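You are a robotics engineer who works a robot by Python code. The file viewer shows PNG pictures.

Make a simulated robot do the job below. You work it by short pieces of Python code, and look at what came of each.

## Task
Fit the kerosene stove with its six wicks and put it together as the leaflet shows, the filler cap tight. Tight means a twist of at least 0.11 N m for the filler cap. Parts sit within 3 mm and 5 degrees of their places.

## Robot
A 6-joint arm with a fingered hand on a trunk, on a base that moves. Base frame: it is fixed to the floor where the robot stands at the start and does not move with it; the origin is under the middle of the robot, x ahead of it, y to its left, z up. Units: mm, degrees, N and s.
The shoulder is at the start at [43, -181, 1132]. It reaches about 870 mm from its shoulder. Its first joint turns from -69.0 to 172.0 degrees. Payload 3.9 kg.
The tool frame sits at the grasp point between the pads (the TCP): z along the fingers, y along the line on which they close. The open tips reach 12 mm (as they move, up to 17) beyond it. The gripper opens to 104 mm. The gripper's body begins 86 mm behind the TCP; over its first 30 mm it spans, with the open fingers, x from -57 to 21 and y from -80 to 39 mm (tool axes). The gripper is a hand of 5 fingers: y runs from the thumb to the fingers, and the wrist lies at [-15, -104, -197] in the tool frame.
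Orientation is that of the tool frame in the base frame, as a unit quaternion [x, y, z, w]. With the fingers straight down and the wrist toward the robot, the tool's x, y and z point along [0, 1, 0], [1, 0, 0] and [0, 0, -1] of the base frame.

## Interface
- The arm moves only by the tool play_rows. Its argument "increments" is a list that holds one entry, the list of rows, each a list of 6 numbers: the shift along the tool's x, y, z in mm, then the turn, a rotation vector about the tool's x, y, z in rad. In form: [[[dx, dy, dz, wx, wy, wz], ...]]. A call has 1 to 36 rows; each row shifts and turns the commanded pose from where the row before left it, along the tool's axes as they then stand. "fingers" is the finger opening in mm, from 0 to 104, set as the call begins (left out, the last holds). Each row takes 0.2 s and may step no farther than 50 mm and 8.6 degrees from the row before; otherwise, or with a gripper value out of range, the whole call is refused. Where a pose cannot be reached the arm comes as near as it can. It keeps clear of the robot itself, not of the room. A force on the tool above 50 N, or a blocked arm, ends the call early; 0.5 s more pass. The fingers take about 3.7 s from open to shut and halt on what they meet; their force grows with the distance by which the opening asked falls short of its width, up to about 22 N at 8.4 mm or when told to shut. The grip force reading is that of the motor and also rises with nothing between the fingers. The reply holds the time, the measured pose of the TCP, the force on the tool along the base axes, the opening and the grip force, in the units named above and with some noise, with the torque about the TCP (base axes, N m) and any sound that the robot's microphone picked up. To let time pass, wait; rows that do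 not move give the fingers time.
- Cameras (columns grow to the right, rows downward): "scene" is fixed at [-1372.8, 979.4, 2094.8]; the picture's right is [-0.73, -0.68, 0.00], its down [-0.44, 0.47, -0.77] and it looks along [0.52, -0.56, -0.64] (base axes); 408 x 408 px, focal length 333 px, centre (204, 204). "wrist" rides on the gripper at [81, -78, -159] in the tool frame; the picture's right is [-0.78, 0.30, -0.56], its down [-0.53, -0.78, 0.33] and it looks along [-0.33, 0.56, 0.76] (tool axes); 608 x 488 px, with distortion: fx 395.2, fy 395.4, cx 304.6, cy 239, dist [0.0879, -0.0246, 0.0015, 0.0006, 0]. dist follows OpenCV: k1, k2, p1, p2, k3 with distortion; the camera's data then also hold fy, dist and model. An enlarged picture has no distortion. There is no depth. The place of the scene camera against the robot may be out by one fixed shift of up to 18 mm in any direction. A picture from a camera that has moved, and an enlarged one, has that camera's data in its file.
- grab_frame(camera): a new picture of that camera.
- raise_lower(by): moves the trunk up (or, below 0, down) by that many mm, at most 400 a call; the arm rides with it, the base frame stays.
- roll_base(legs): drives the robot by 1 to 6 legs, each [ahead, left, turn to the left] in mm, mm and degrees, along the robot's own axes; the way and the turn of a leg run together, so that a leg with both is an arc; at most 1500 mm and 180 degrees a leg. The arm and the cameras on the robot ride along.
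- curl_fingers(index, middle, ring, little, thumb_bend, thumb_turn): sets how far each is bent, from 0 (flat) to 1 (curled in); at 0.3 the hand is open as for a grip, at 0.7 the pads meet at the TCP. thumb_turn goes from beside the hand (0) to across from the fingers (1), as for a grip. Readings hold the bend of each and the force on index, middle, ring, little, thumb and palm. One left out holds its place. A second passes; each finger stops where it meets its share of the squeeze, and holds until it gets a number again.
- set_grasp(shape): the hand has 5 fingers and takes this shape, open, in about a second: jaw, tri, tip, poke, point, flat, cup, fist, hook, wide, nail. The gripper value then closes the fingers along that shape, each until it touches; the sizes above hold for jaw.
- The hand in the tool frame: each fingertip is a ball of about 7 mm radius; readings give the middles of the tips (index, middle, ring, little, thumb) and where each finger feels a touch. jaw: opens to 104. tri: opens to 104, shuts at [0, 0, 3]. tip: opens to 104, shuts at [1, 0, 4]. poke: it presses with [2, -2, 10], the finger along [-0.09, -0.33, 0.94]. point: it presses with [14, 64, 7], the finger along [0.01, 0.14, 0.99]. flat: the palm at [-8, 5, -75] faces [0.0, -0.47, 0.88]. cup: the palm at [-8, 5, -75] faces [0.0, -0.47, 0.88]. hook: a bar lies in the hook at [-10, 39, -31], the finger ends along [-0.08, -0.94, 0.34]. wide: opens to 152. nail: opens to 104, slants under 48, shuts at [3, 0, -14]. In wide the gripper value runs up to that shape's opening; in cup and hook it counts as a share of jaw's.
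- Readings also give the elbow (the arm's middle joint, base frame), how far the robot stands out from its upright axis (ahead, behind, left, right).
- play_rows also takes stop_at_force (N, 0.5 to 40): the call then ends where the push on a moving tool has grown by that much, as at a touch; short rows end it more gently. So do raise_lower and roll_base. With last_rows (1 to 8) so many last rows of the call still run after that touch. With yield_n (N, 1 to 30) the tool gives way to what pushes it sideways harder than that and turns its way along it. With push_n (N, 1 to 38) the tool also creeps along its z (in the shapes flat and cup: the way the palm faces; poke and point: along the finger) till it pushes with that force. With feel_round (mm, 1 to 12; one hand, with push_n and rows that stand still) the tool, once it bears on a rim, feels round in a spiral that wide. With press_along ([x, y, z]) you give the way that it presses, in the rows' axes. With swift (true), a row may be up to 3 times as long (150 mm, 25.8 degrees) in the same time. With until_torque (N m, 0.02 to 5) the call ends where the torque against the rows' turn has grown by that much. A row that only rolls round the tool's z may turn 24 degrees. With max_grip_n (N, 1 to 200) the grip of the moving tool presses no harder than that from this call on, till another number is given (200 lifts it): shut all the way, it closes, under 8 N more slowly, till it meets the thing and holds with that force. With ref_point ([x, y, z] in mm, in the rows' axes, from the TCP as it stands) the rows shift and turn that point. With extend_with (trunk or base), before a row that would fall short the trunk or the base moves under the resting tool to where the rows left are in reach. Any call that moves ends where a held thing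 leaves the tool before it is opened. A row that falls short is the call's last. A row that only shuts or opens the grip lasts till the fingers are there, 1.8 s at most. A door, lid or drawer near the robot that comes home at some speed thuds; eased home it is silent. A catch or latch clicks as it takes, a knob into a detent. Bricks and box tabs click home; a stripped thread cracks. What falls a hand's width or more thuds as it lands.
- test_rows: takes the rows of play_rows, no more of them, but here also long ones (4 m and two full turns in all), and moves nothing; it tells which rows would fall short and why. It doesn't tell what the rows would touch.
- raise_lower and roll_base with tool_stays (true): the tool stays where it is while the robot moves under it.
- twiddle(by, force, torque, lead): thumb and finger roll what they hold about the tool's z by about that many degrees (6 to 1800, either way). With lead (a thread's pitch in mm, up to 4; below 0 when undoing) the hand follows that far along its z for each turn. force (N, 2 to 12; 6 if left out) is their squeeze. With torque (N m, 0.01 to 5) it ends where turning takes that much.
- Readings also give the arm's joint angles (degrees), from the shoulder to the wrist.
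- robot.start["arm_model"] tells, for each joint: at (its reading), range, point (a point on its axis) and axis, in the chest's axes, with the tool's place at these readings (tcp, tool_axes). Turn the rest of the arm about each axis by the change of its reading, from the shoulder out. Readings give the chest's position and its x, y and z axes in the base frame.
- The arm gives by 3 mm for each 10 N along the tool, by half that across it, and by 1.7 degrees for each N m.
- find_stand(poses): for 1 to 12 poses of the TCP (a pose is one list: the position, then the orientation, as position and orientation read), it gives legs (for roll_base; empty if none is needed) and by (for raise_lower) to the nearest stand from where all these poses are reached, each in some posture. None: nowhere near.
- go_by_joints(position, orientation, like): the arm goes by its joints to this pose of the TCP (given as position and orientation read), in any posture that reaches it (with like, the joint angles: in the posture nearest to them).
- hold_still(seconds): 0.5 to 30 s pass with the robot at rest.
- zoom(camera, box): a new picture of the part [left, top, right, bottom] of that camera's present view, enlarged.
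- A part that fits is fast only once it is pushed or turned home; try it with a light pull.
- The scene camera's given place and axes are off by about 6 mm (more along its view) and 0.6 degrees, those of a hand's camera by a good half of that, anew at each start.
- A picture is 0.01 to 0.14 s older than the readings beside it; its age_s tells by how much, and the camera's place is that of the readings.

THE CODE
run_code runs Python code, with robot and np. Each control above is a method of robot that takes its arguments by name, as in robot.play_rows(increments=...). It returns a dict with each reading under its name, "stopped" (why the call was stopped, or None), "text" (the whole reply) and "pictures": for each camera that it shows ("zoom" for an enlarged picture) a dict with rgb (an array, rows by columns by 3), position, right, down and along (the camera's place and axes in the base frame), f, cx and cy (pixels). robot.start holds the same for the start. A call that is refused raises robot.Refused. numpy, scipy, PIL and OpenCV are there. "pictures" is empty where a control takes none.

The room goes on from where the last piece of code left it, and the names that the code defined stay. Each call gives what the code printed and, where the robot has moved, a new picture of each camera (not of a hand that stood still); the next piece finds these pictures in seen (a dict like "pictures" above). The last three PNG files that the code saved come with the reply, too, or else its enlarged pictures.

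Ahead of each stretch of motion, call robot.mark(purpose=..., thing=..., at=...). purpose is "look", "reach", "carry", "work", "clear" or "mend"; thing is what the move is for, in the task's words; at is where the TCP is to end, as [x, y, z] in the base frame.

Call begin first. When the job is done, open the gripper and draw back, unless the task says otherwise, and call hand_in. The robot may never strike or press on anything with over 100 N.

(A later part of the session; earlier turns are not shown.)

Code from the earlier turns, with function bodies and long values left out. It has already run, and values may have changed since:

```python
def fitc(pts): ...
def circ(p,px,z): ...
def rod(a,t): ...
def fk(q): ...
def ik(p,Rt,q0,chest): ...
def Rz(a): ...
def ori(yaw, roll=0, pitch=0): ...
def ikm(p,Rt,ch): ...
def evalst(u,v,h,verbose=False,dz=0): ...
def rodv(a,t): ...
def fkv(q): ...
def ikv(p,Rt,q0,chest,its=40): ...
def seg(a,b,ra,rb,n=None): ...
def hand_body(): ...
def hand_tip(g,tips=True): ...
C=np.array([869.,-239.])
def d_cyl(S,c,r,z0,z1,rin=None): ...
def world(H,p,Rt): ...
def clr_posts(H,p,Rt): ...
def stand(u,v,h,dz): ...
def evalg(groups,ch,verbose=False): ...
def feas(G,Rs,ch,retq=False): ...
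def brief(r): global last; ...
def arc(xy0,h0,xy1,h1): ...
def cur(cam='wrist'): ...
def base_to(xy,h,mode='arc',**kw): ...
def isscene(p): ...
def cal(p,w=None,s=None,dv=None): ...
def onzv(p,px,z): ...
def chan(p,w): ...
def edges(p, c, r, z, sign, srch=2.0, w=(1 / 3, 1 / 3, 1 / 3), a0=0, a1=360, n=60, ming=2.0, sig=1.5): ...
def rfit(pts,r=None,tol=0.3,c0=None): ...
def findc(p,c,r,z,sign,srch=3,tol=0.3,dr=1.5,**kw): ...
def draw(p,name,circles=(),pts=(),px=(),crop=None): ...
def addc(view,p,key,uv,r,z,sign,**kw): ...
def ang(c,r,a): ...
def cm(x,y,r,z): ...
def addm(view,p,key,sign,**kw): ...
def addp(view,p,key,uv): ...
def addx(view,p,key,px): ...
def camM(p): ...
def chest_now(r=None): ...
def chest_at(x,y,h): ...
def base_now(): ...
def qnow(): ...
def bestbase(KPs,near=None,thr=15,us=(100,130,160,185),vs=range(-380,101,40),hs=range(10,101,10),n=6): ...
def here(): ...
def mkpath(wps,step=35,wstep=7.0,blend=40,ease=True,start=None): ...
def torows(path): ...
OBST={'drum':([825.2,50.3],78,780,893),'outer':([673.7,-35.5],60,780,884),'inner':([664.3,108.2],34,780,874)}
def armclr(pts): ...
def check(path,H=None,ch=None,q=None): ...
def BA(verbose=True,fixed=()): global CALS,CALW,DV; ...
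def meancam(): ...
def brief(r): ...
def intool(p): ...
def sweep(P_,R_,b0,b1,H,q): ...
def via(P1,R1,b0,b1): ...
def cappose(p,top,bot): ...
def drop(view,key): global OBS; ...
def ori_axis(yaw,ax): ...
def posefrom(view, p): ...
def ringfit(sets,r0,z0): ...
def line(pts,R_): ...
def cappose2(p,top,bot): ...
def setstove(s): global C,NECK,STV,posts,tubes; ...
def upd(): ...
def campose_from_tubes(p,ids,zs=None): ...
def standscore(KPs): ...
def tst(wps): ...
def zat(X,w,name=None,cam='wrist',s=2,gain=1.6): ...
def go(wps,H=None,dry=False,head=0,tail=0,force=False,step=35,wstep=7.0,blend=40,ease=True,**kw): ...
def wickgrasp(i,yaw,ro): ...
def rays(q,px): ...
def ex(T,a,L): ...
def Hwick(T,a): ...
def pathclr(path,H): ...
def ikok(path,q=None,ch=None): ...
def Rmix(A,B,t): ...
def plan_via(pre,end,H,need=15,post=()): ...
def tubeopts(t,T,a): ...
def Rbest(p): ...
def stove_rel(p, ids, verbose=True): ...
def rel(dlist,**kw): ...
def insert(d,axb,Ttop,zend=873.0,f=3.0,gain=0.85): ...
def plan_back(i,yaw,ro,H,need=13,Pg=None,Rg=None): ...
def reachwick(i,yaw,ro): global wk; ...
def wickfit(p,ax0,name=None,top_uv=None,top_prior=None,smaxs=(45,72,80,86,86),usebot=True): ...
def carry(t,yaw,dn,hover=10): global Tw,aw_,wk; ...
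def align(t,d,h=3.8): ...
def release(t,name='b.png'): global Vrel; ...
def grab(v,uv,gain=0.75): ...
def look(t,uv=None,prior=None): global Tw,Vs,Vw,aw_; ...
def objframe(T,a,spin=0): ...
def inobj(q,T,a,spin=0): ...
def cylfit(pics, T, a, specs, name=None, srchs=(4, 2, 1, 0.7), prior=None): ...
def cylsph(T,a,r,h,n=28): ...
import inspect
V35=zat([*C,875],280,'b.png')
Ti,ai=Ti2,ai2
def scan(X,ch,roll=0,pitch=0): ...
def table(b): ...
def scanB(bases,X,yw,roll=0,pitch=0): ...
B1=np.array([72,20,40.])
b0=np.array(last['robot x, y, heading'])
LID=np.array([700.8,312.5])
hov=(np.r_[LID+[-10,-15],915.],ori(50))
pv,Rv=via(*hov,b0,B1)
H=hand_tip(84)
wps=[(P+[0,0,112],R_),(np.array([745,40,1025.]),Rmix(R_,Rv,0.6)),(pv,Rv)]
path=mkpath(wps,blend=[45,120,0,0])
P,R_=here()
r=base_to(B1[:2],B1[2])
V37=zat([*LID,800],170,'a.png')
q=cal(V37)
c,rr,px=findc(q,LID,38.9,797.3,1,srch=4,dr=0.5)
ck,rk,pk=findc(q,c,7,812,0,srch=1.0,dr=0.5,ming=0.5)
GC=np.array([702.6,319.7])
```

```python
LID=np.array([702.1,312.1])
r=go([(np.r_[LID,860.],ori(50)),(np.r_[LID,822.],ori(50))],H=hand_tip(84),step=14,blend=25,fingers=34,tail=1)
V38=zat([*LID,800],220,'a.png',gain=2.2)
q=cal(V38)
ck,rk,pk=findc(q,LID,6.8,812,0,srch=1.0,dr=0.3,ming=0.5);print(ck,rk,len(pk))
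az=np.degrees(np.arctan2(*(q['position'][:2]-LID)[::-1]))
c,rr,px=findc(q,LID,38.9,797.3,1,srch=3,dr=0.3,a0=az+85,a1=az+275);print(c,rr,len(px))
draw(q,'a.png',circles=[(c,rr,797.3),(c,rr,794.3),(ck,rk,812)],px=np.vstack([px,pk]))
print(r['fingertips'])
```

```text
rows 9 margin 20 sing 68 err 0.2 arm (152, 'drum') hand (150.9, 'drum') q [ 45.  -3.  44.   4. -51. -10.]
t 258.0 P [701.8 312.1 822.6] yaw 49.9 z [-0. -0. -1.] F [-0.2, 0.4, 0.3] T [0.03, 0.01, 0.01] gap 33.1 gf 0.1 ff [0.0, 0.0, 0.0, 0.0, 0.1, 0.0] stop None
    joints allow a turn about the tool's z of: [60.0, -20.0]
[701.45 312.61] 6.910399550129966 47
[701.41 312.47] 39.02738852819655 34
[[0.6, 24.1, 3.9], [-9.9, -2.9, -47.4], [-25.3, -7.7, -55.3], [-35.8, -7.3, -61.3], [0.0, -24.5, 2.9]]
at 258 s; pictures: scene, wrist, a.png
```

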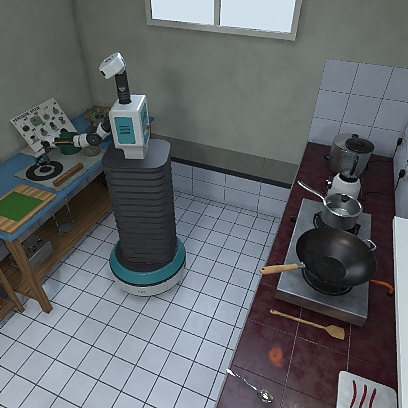

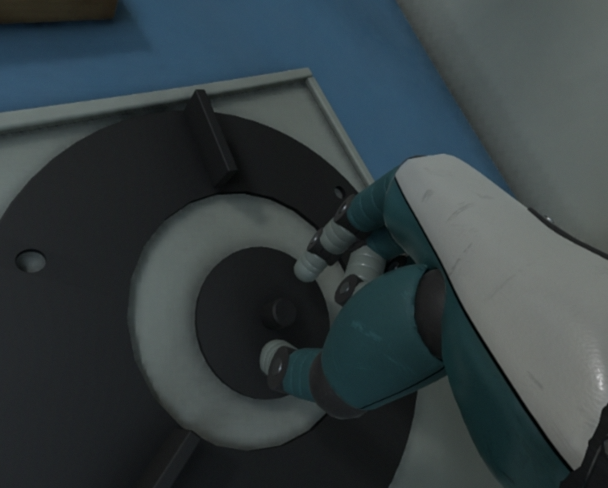

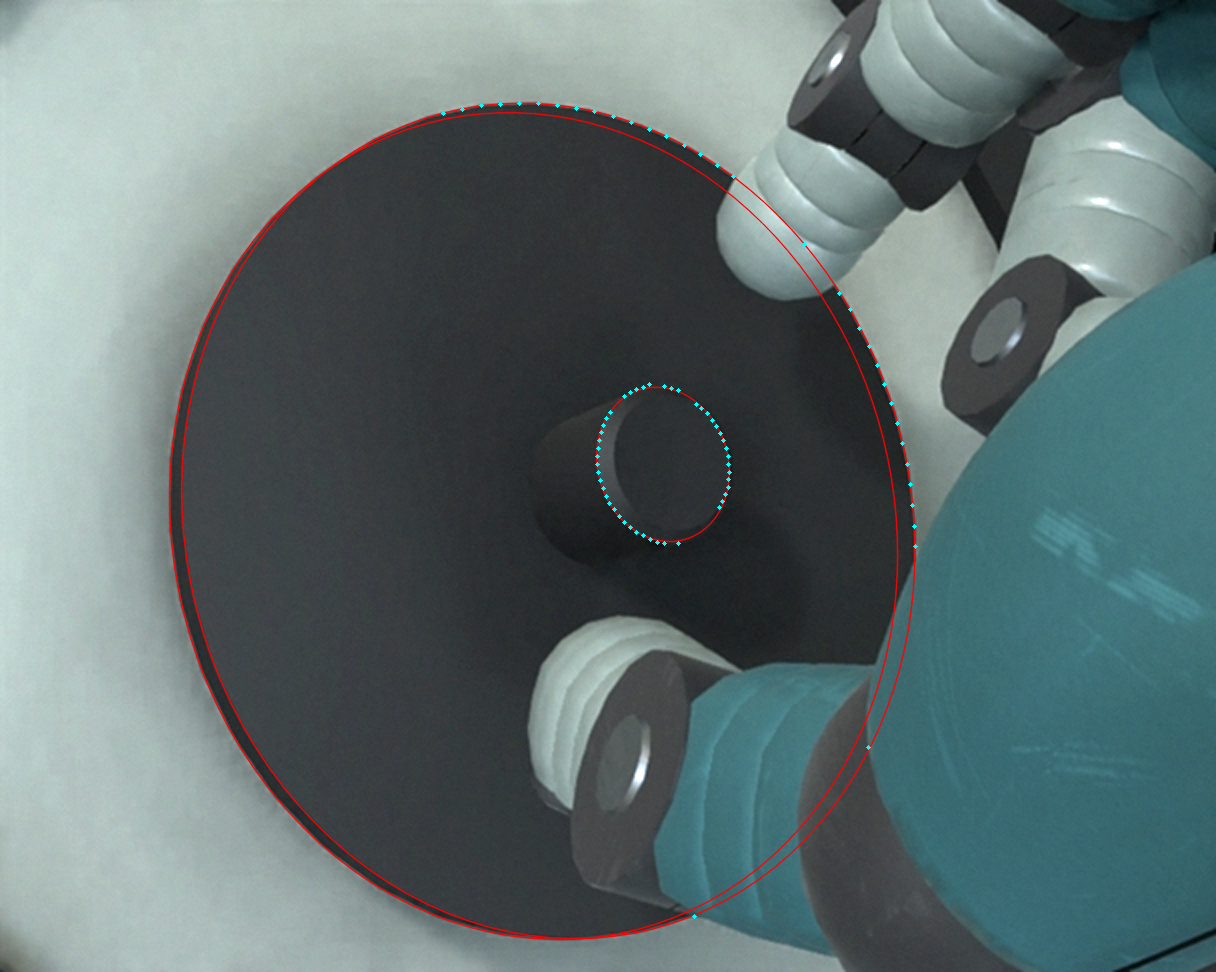

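```python
LID=np.array([701.45,312.55])
SPL=[(39.0,0,1,(88,272),(1/3,1/3,1/3)),(39.0,-3,1,(-75,75),(1/3,1/3,1/3)),(6.9,14.7,0,'all',(1/3,1/3,1/3))]
r=rel([[0.1,0.3,-3],[0,0,-4],[0,0,-3.3],[0,0,-2],[0,0,0]],fingers=24)
P,R_=here();Tl=R_.T@(np.r_[LID,797.3]-P);al=R_.T@[0,0,-1.]
V39=zat([*LID,800],220,None,gain=2.2)
Tl,al=cylfit([V39],Tl,al,SPL,'a.png',srchs=(2,1,0.7),prior=[3,3,1,.005,.005])
print(r['fingertips'])
off=Tl-[0.4,-0.3,Tl[2]]
d=R_@off*0.8 if np.linalg.norm(off)>0.8 else np.zeros(3)
r=rel([d,[0,0,0],[0,0,0]],fingers=0,max_grip_n=10)
V40=zat([*LID,800],220,None,gain=2.2)
Tl,al=cylfit([V40],Tl,al,SPL,'b.png',srchs=(3,1.5,0.7),prior=[3,3,1,.02,.02])
print(r['fingertips'])
```

```text
t 259.5 P [703.  313.5 812.3] yaw 49.9 z [-0.  0. -1.] F [-0.9, -0.4, 4.3] T [0.03, 0.0, 0.01] gap 21.1 gf 0.1 ff [2.3, 0.1, 0.0, 0.0, 1.8, 0.0] stop None
    touch: [[3.5, 21.8, 13.3], -, -, -, [3.2, -23.6, 12.7]]
    joints allow a turn about the tool's z of: [50.0, -20.0]
top [ 0.8  -1.02 14.82] axis [-0.0001, -0.0037, 1.0] pts [36, 70, 70] inl 159 med 0.04
[[0.5, 19.8, 4.0], [-9.2, -4.3, -48.2], [-25.3, -7.7, -55.3], [-37.0, -7.9, -62.1], [-1.0, -20.4, 2.9]]
t 261.5 P [702.5 312.6 813.2] yaw 49.9 z [ 0.  0. -1.] F [-1.0, -0.9, 2.7] T [0.03, -0.01, 0.02] gap 6.9 gf 10.1 ff [11.4, 0.0, 0.0, 0.0, 10.7, 0.0] stop None
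    mean force: [0.03, -0.43, 3.28]
    touch: [[1.2, 7.0, 5.8], -, -, -, [-0.5, -9.2, 4.2]]
    joints allow a turn about the tool's z of: [50.0, -20.0]
top [ 1.13 -0.98 14.93] axis [-0.0018, -0.0071, 1.0] pts [45, 70, 70] inl 158 med 0.05
[[1.2, 10.7, 4.4], [-9.2, -2.6, -55.3], [-24.8, -5.8, -64.6], [-36.1, -6.7, -69.8], [0.2, -13.4, 3.3]]
at 261 s; pictures: scene, wrist, a.png, b.png
```

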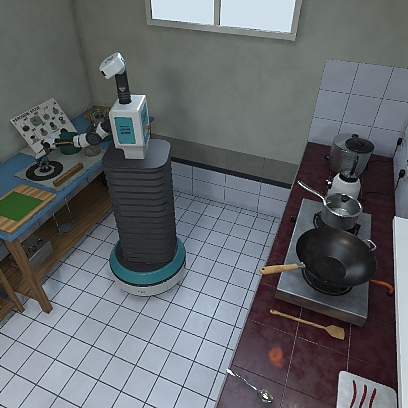

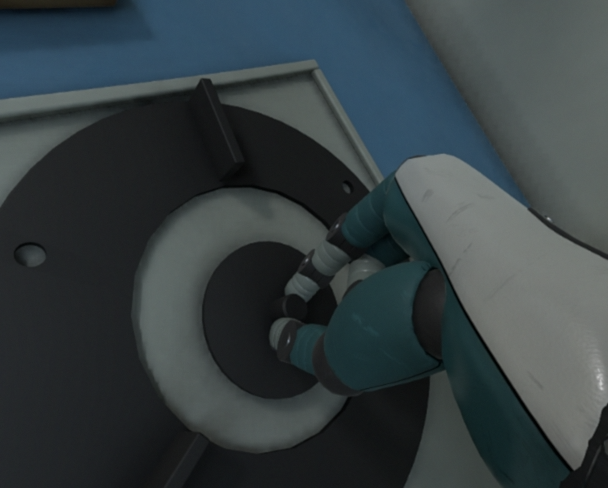

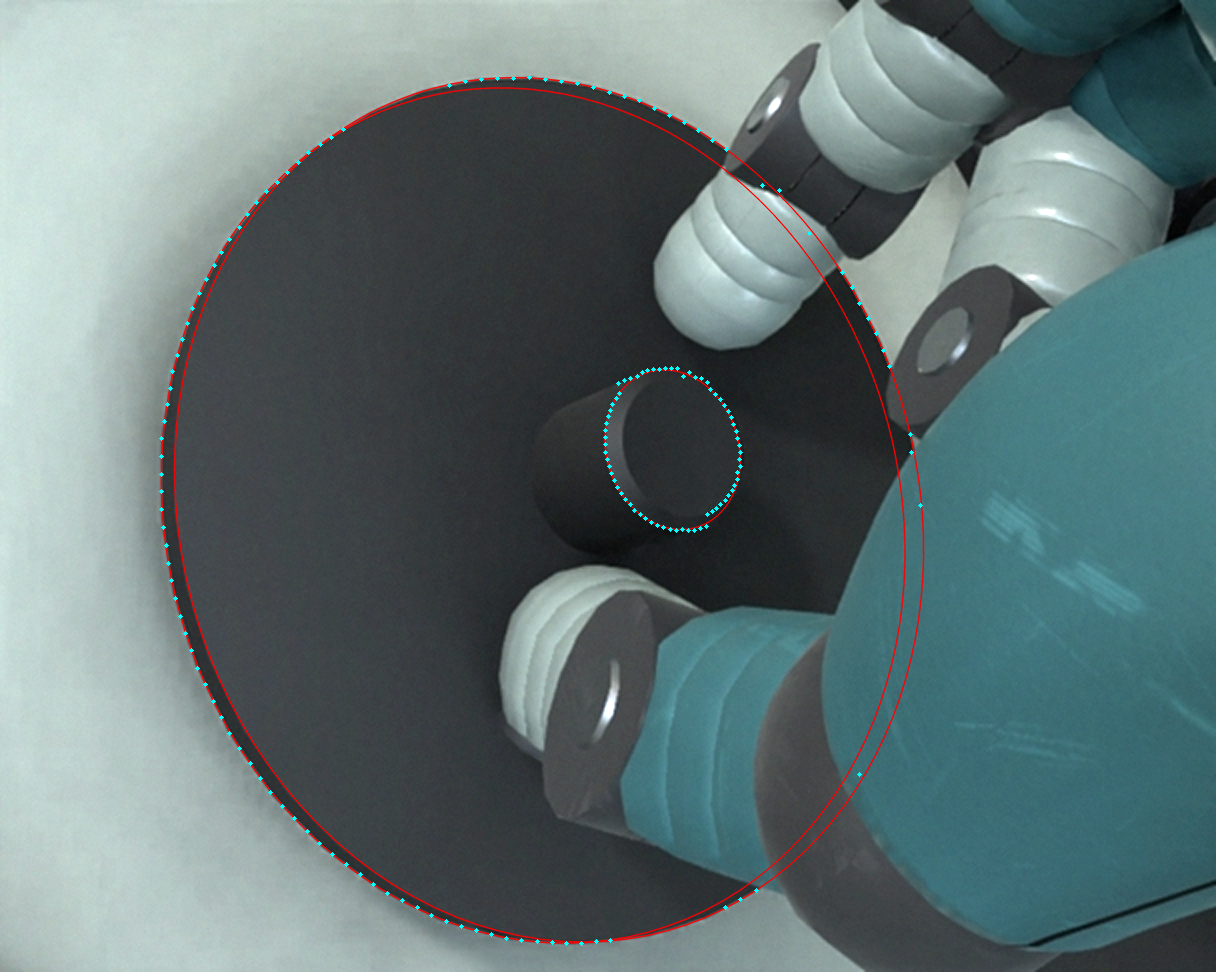

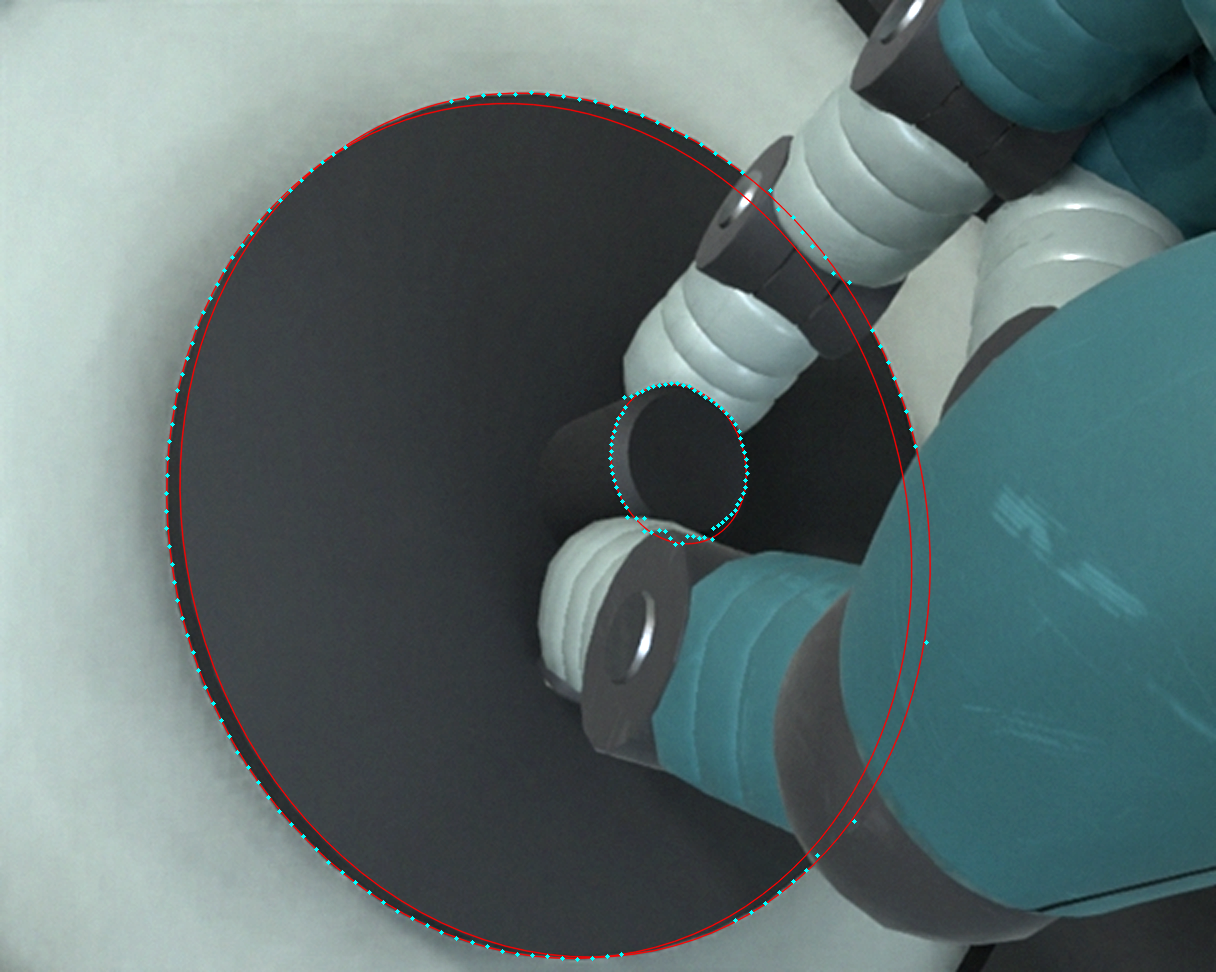

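```python
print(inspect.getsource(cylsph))
H=np.vstack([hand_tip(14),cylsph(Tl,al,39,10)])
P,R_=here()
Re=ori(18);end=(np.r_[859.2,-245.9,955.]-Re@Tl,Re)
wps=[(P+[0,0,95],R_),(np.array([790,90,1000.]),ori(38)),(np.array([866,-215,1025.]),Re),end]
path=go(wps,H=H,dry=True,blend=[55,120,35,0])
print(ikok(path),pathclr(path,H).round());print(end[0])
```

```text
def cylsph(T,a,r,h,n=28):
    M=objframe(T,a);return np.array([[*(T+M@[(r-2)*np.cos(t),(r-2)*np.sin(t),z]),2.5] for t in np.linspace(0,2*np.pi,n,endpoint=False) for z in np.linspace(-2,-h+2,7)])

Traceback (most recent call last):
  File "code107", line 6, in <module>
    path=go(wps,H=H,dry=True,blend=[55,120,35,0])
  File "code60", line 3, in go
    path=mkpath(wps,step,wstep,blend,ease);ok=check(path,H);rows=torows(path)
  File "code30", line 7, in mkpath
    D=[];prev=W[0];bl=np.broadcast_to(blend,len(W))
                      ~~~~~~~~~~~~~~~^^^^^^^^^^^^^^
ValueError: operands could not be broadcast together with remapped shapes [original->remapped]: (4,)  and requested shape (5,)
at 261 s; pictures: none, as the robot has not moved
```

```python
path=go(wps,H=H,dry=True,blend=[55,120,35,0,0])
print(ikok(path),pathclr(path,H).round());print(end[0])
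q=qnow()
for p,R2 in path[1:]:
    q,e,s,_=ik(p,R2,q,chest_now());print(p.round(),q.round(),round(s))
```

```text
rows 23 margin 20 sing 44 err 0.2 arm (137, 'p1') hand (10.1, 'inner') q [ 21.  63.  61.  60. -59.  -4.]
10.894671347947352 [149. 152. 160. 169. 153. 125.  96.  71.  55.  55.  65.  73.  80.  85.  89.  87.  59.  36.  22.  24.  37.  39.  20.  10.]
[ 860.48 -246.68  969.93]
[702. 313. 824.] [ 45.  -3.  44.   4. -51. -10.] 68
[702. 313. 847.] [ 44.  -3.  49.   4. -56. -10.] 79
[703. 310. 881.] [ 44.  -3.  56.   3. -62.  -9.] 92
[710. 294. 909.] [ 43.  -2.  63.   4. -68.  -9.] 104
[720. 268. 927.] [ 42.   1.  68.   6. -72.  -8.] 112
[732. 238. 939.] [ 41.   5.  72.   9. -75.  -7.] 118
[743. 209. 951.] [ 40.   9.  75.  12. -78.  -6.] 121
[755. 179. 963.] [ 39.  13.  78.  15. -80.  -5.] 122
[766. 149. 974.] [ 39.  17.  80.  18. -81.  -4.] 121
[777. 119. 983.] [ 38.  21.  82.  21. -82.  -3.] 117
[787.  88. 991.] [ 37.  26.  83.  25. -83.  -1.] 112
[796.  56. 998.] [ 36.  31.  84.  29. -82.   1.] 106
[ 806.   24. 1004.] [ 34.  35.  84.  32. -81.   2.] 99
[ 814.   -8. 1008.] [ 32.  40.  84.  36. -80.   3.] 91
[ 823.  -41. 1011.] [ 30.  45.  83.  40. -78.   5.] 83
[ 831.  -74. 1013.] [ 29.  50.  82.  43. -76.   6.] 75
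[ 839. -106. 1016.] [ 27.  54.  80.  47. -73.   6.] 67
[ 847. -139. 1019.] [ 26.  57.  77.  50. -71.   5.] 60
[ 855. -172. 1021.] [ 26.  60.  73.  53. -69.   4.] 53
[ 862. -204. 1020.] [ 26.  62.  68.  55. -67.   1.] 48
[ 863. -230.  999.] [ 24.  63.  65.  58. -63.  -1.] 45
[ 861. -241.  980.] [ 22.  63.  63.  59. -60.  -3.] 44
[ 860. -247.  970.] [ 21.  63.  61.  60. -59.  -4.] 44
at 261 s; pictures: scene, wrist
```

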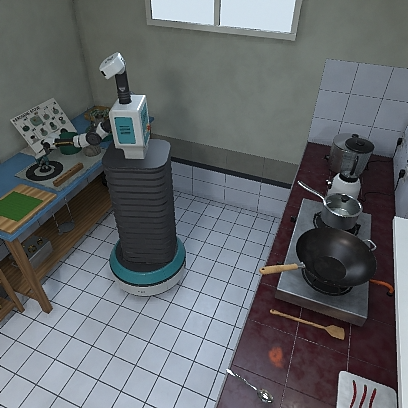

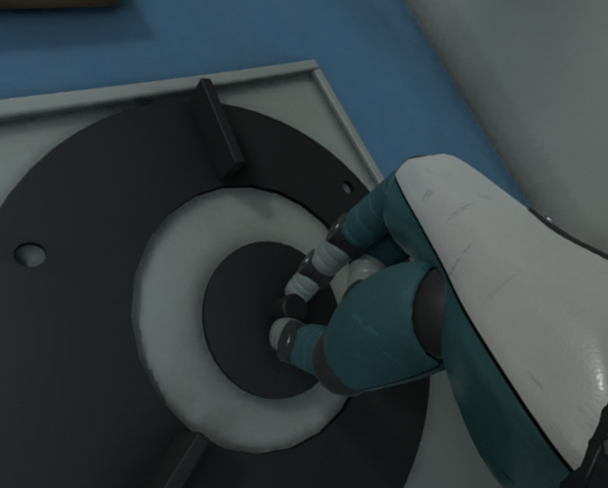

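```python
end=(np.r_[859.2,-245.9,964.]-Re@Tl,Re)
wps=[(P+[0,0,95],R_),(np.array([790,90,1000.]),ori(38)),(np.array([866,-215,1035.]),Re),end]
robot.mark(purpose='carry',thing='lid of the inner sleeve',at=[860.5,-246.7,952.4])
r=go(wps,H=H,blend=[55,120,35,0,0],step=30,tail=2)
V41=zat([*C,915],300,'a.png',gain=2.0)
Tl2,al2=cylfit([V41],Tl,al,[(39.0,0,0,(88,272),(0,.5,.5)),(39.0,-3,0,(-75,75),(0,.5,.5)),SPL[2]],'b.png',srchs=(1.2,0.7),prior=[1,1,1,.02,.02])
xs_,Rb,Pb=stove_rel(V41,range(6))
print('d',xs_[:3]+[0,0,75]-Rb@(Tl2+9.6*al2),'axis',Rb@al2)
```

```text
rows 26 margin 20 sing 43 err 0.2 arm (145, 'p1') hand (19.0, 'inner') q [ 21.  64.  62.  60. -59.  -3.]
t 267.9 P [ 860.8 -245.2  976.8] yaw 18.1 z [ 0. -0. -1.] F [-0.1, 0.1, -0.4] T [0.03, 0.02, -0.02] gap 6.8 gf 10.0 ff [9.6, 0.0, 0.1, 0.0, 9.6, 0.0] stop None
    mean force: [-0.2, -0.3, -0.67]
    touch: [[1.1, 6.6, 4.6], -, -, -, [-0.2, -8.6, 3.5]]
    joints allow a turn about the tool's z of: [90.0, -20.0]
top [ 1.18 -0.8  15.  ] axis [-0.0079, -0.0105, 0.9999] pts [46, 70, 70] inl 139 med 0.08
stove [ 858.98 -245.19  859.33] phi 163.17 tubes [(0, 46), (1, 46), (4, 26), (5, 46)] cost 2.7
d [ -0.43  -1.   -18.11] axis [-0.01 -0.01 -1.  ]
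at 268 s; pictures: scene, wrist, a.png, b.png
```

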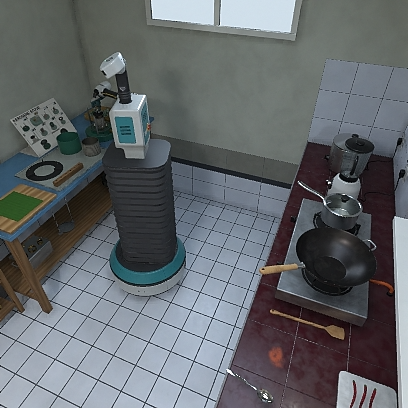

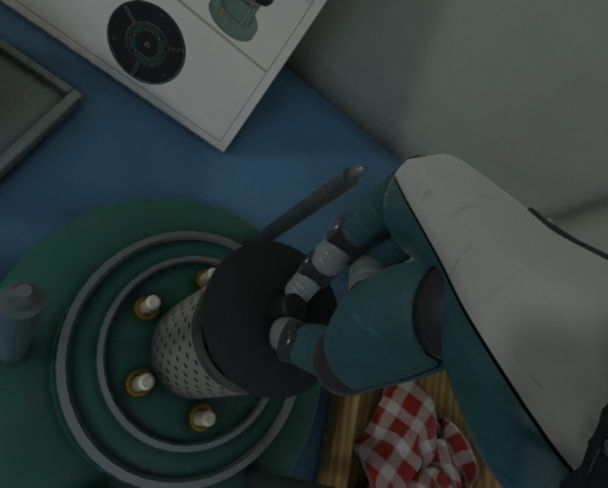

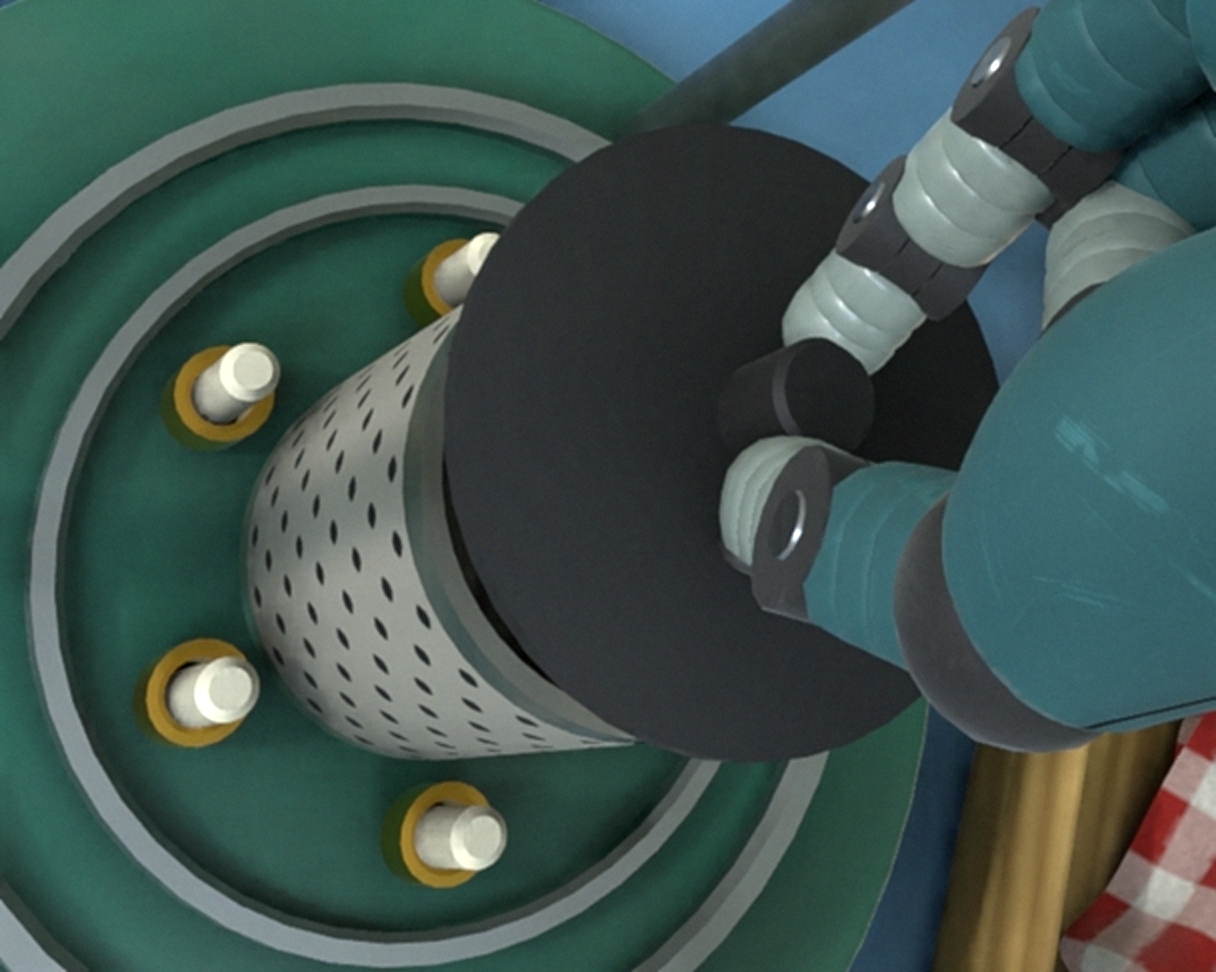

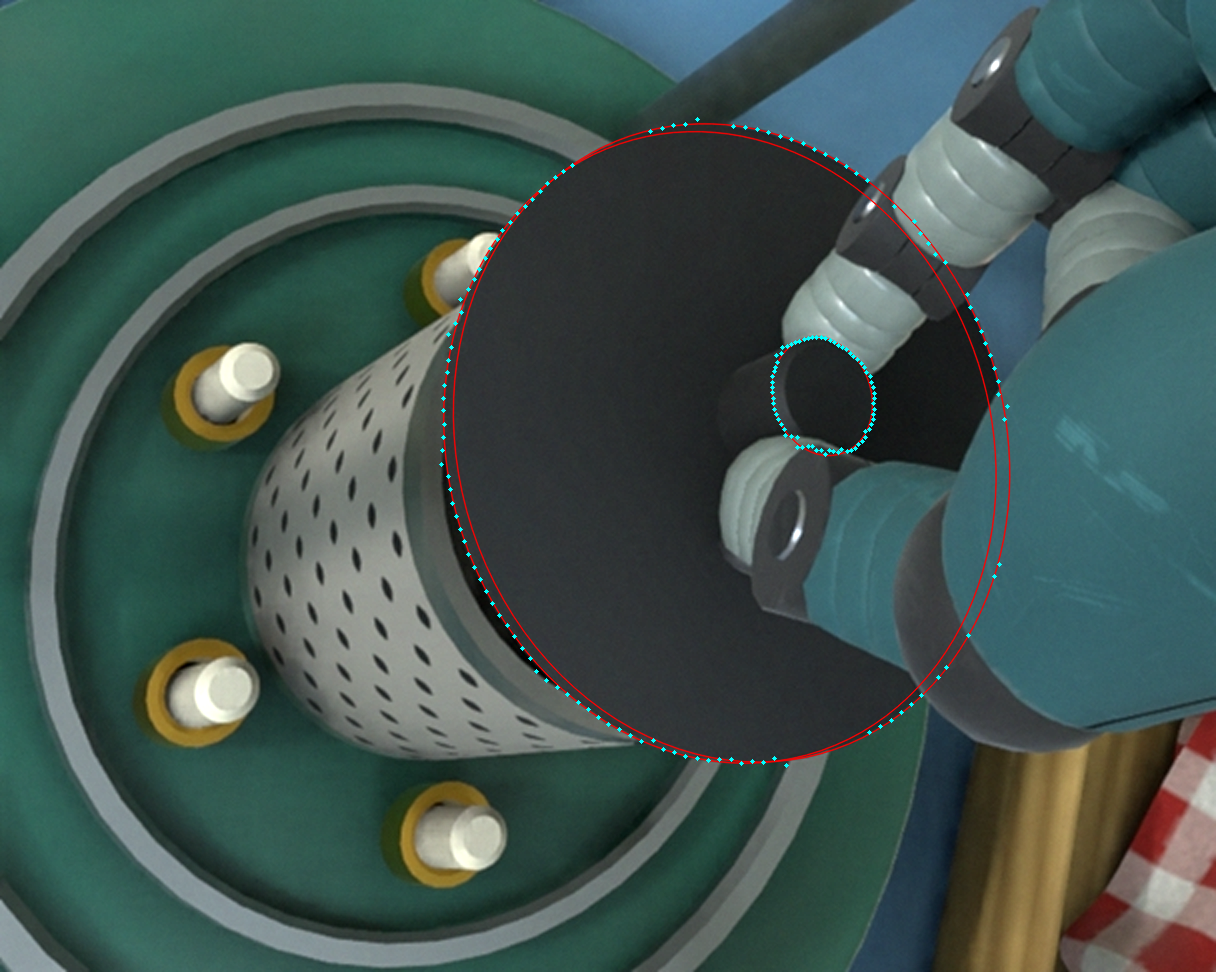

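```python
Tl,al=Tl2,al2
g3=(1/3,1/3,1/3)
# band edges of the sleeve, learnt from the picture in which it was held
w=inobj(intool(V35),Ti,ai);az=np.degrees(np.arctan2(w['position'][1],w['position'][0]))
ZB=[]
for z0,sg in((-6,1),(-79,-1)):
    px=edges(w,np.zeros(2),33.97,z0,sg,1.2,a0=az-50,a1=az+50,n=40)
    zs=np.linspace(z0-3,z0+3,121);ZB.append(zs[np.argmin([np.median(np.abs(np.linalg.norm(onzv(w,px,z)[:,:2],axis=1)-33.97)) for z in zs])])
print(ZB)
SPI2=[(33.97,ZB[0],1,(-60,60),g3),(33.97,ZB[1],-1,(-60,60),g3)]
def sleeve_rel(V,name=None):
    xs_,Rb,Pb=stove_rel(V,range(6));a0=Rb.T@[0,0,-1.];T0=Rb.T@(xs_[:3]+[0,0,75.3])
    T,a=cylfit([V],T0,a0,SPI2,name,srchs=(1.5,0.7),prior=[1,1,.1,.004,.004]);print('sleeve off stove axis',Rb@(T-T0));return T,a,Rb
Ts,as_,Rb=sleeve_rel(V41,'a.png')
d=Rb@(Ts-(Tl+9.6*al));print('d',d)
assert np.linalg.norm(d[:2])<3
r=rel([[d[0]*.6,d[1]*.6,-3],[d[0]*.3,d[1]*.3,-4.5],[0,0,-4.5],[0,0,-2.3],[0,0,-1],[0,0,0],[0,0,0]],stop_at_force=3)
V42=zat([*C,915],300,'b.png',gain=2.0)
xs_,Rb,Pb=stove_rel(V42,range(6))
print('d',xs_[:3]+[0,0,75.3]-Rb@(Tl+9.6*al),'axis',Rb@al)
```

```text
[np.float64(-6.199999999999999), np.float64(-79.35)]
stove [ 858.98 -245.19  859.33] phi 163.17 tubes [(0, 46), (1, 46), (4, 26), (5, 46)] cost 2.7
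top [-0.36 -2.04 42.39] axis [0.0057, 0.0005, 1.0] pts [70, 70] inl 122 med 0.04
sleeve off stove axis [-0.18 -0.82  0.03]
d [ -0.6   -1.82 -17.78]
t 269.4 P [ 860.4 -248.1  962.8] yaw 18.1 z [ 0. -0. -1.] F [1.4, -0.9, -0.9] T [0.01, 0.02, 0.02] gap 6.8 gf 10.3 ff [9.6, 0.0, 0.0, 0.0, 9.7, 0.0] stop None
    mean force: [0.15, -0.15, -0.38]
    touch: [[1.5, 6.0, 3.6], -, -, -, [0.0, -7.7, 3.2]]
    joints allow a turn about the tool's z of: [90.0, -20.0]
stove [ 858.51 -246.81  859.57] phi 163.11 tubes [(0, 47), (1, 46), (4, 26), (5, 46)] cost 2.4
d [ 0.46  0.5  -3.17] axis [-0.01 -0.01 -1.  ]
at 269 s; pictures: scene, wrist, a.png, b.png
```

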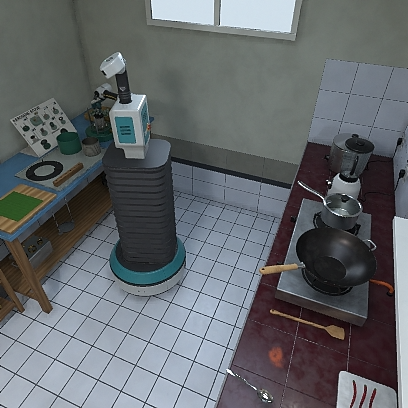

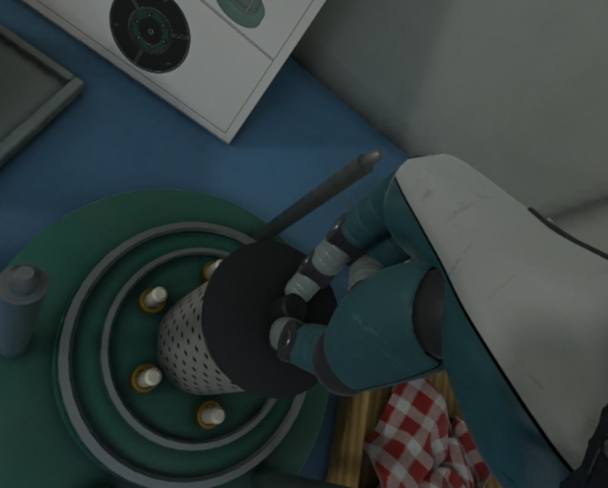

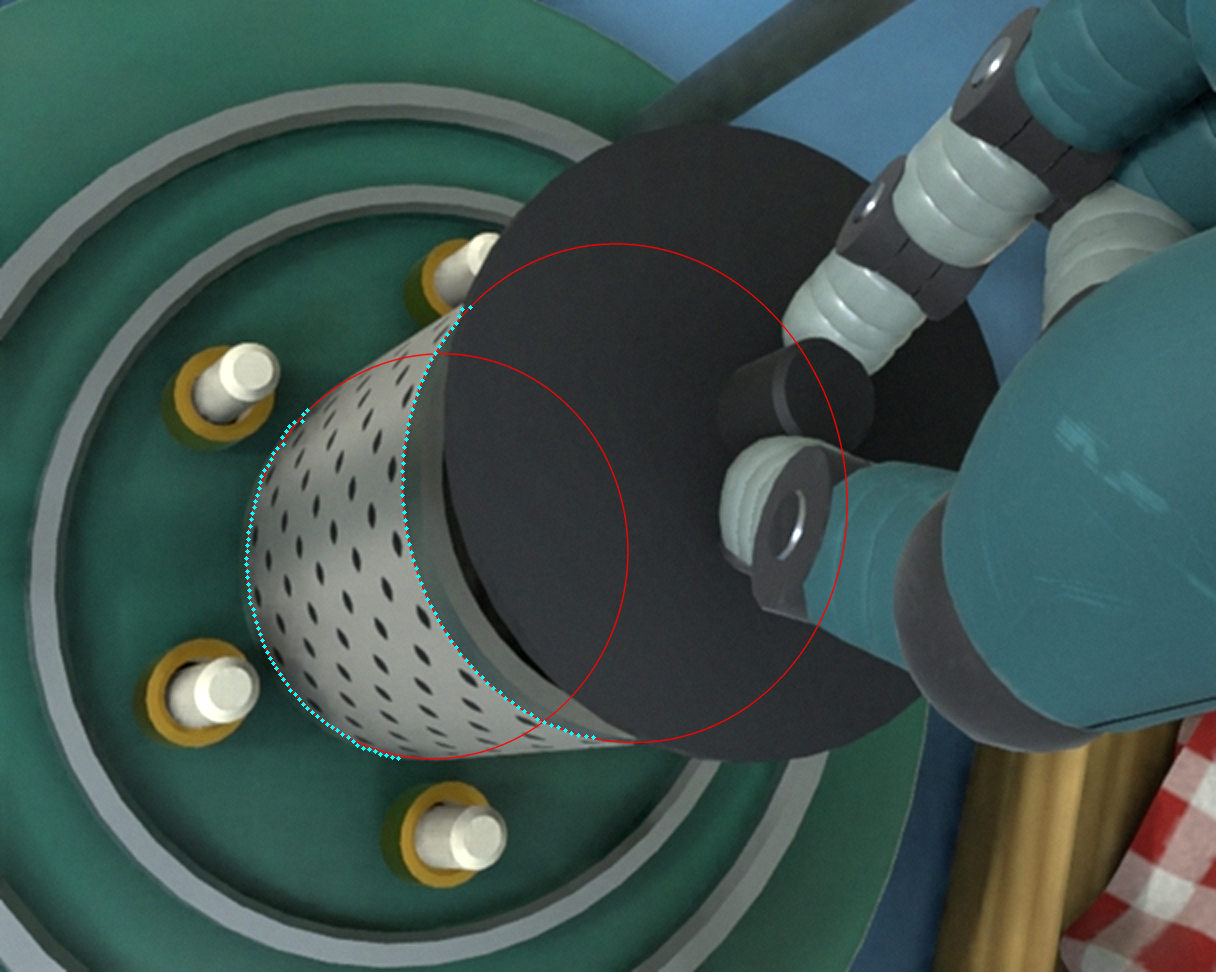

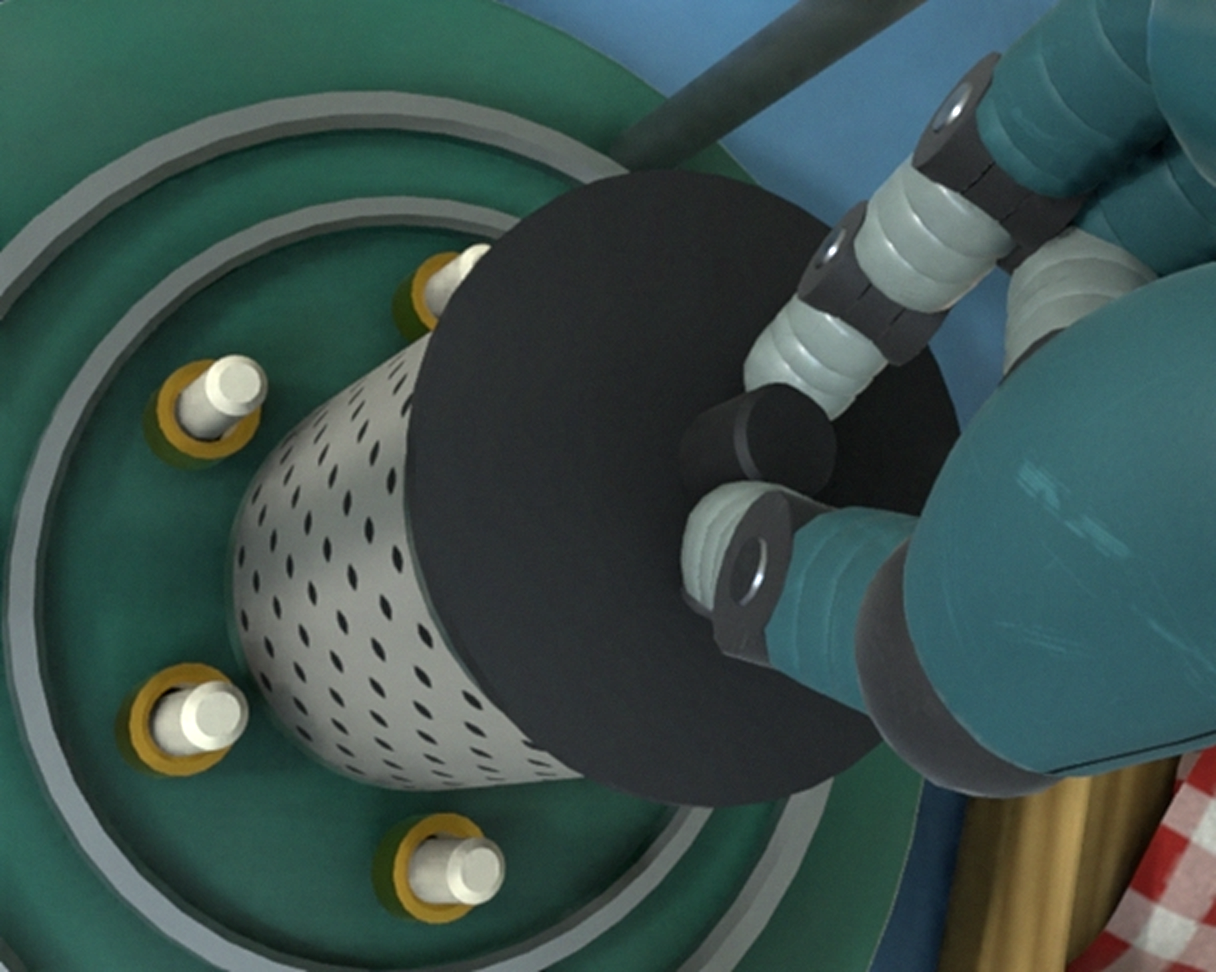

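```python
r=rel([[0.25,-0.25,-1.5],[0,0,-2],[0,0,-2],[0,0,-2],[0,0,-1.5],[0,0,-1],[0,0,-1],[0,0,-1],[0,0,-1],[0,0,-0.7],[0,0,0],[0,0,0]],stop_at_force=5)
V43=zat([*C,915],300,'b.png',gain=2.0)
xs_,Rb,Pb=stove_rel(V43,range(6))
SPL2=[(39.0,0,0,(88,272),(0,.5,.5)),(39.0,-3,0,(-75,75),(0,.5,.5)),SPL[2]]
Tl2,al2=cylfit([V43],Tl,al,SPL2,'b.png',srchs=(2,1.2,0.7),prior=[2,2,2,.03,.03])
print('disc top rel. sleeve top',Rb@Tl2-xs_[:3]-[0,0,75.3],'axis',(Rb@al2).round(3).tolist())
S3=zat([*C,915],50,'c.png',cam='scene')
```

```text
t 272.2 P [ 859.7 -247.9  952.4] yaw 18.1 z [ 0. -0. -1.] F [-0.4, -0.6, 0.8] T [0.03, -0.07, -0.02] gap 6.8 gf 9.2 ff [11.1, 0.1, 0.1, 0.0, 9.7, 0.0] stop stopped in row 11: the force on the tool changed by as much as was asked; the commanded pose now lies on the row's line, as far along as the tool got
    touch: [[0.7, 7.4, 5.2], -, -, -, [-0.7, -8.2, 2.8]]
    joints allow a turn about the tool's z of: [90.0, -20.0]
    stopped in row 11: the force on the tool changed by as much as was asked; the commanded pose now lies on the row's line, as far along as the tool got
stove [ 858.79 -246.32  859.21] phi 163.18 tubes [(0, 49), (1, 46), (4, 23), (5, 45)] cost 2.7
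top [ 1.22 -0.64 15.01] axis [0.0044, -0.0048, 1.0] pts [48, 70, 70] inl 141 med 0.08
disc top rel. sleeve top [ 0.41 -0.14  2.64] axis [-0.005, -0.001, -1.0]
at 272 s; pictures: scene, wrist, b.png, c.png
```

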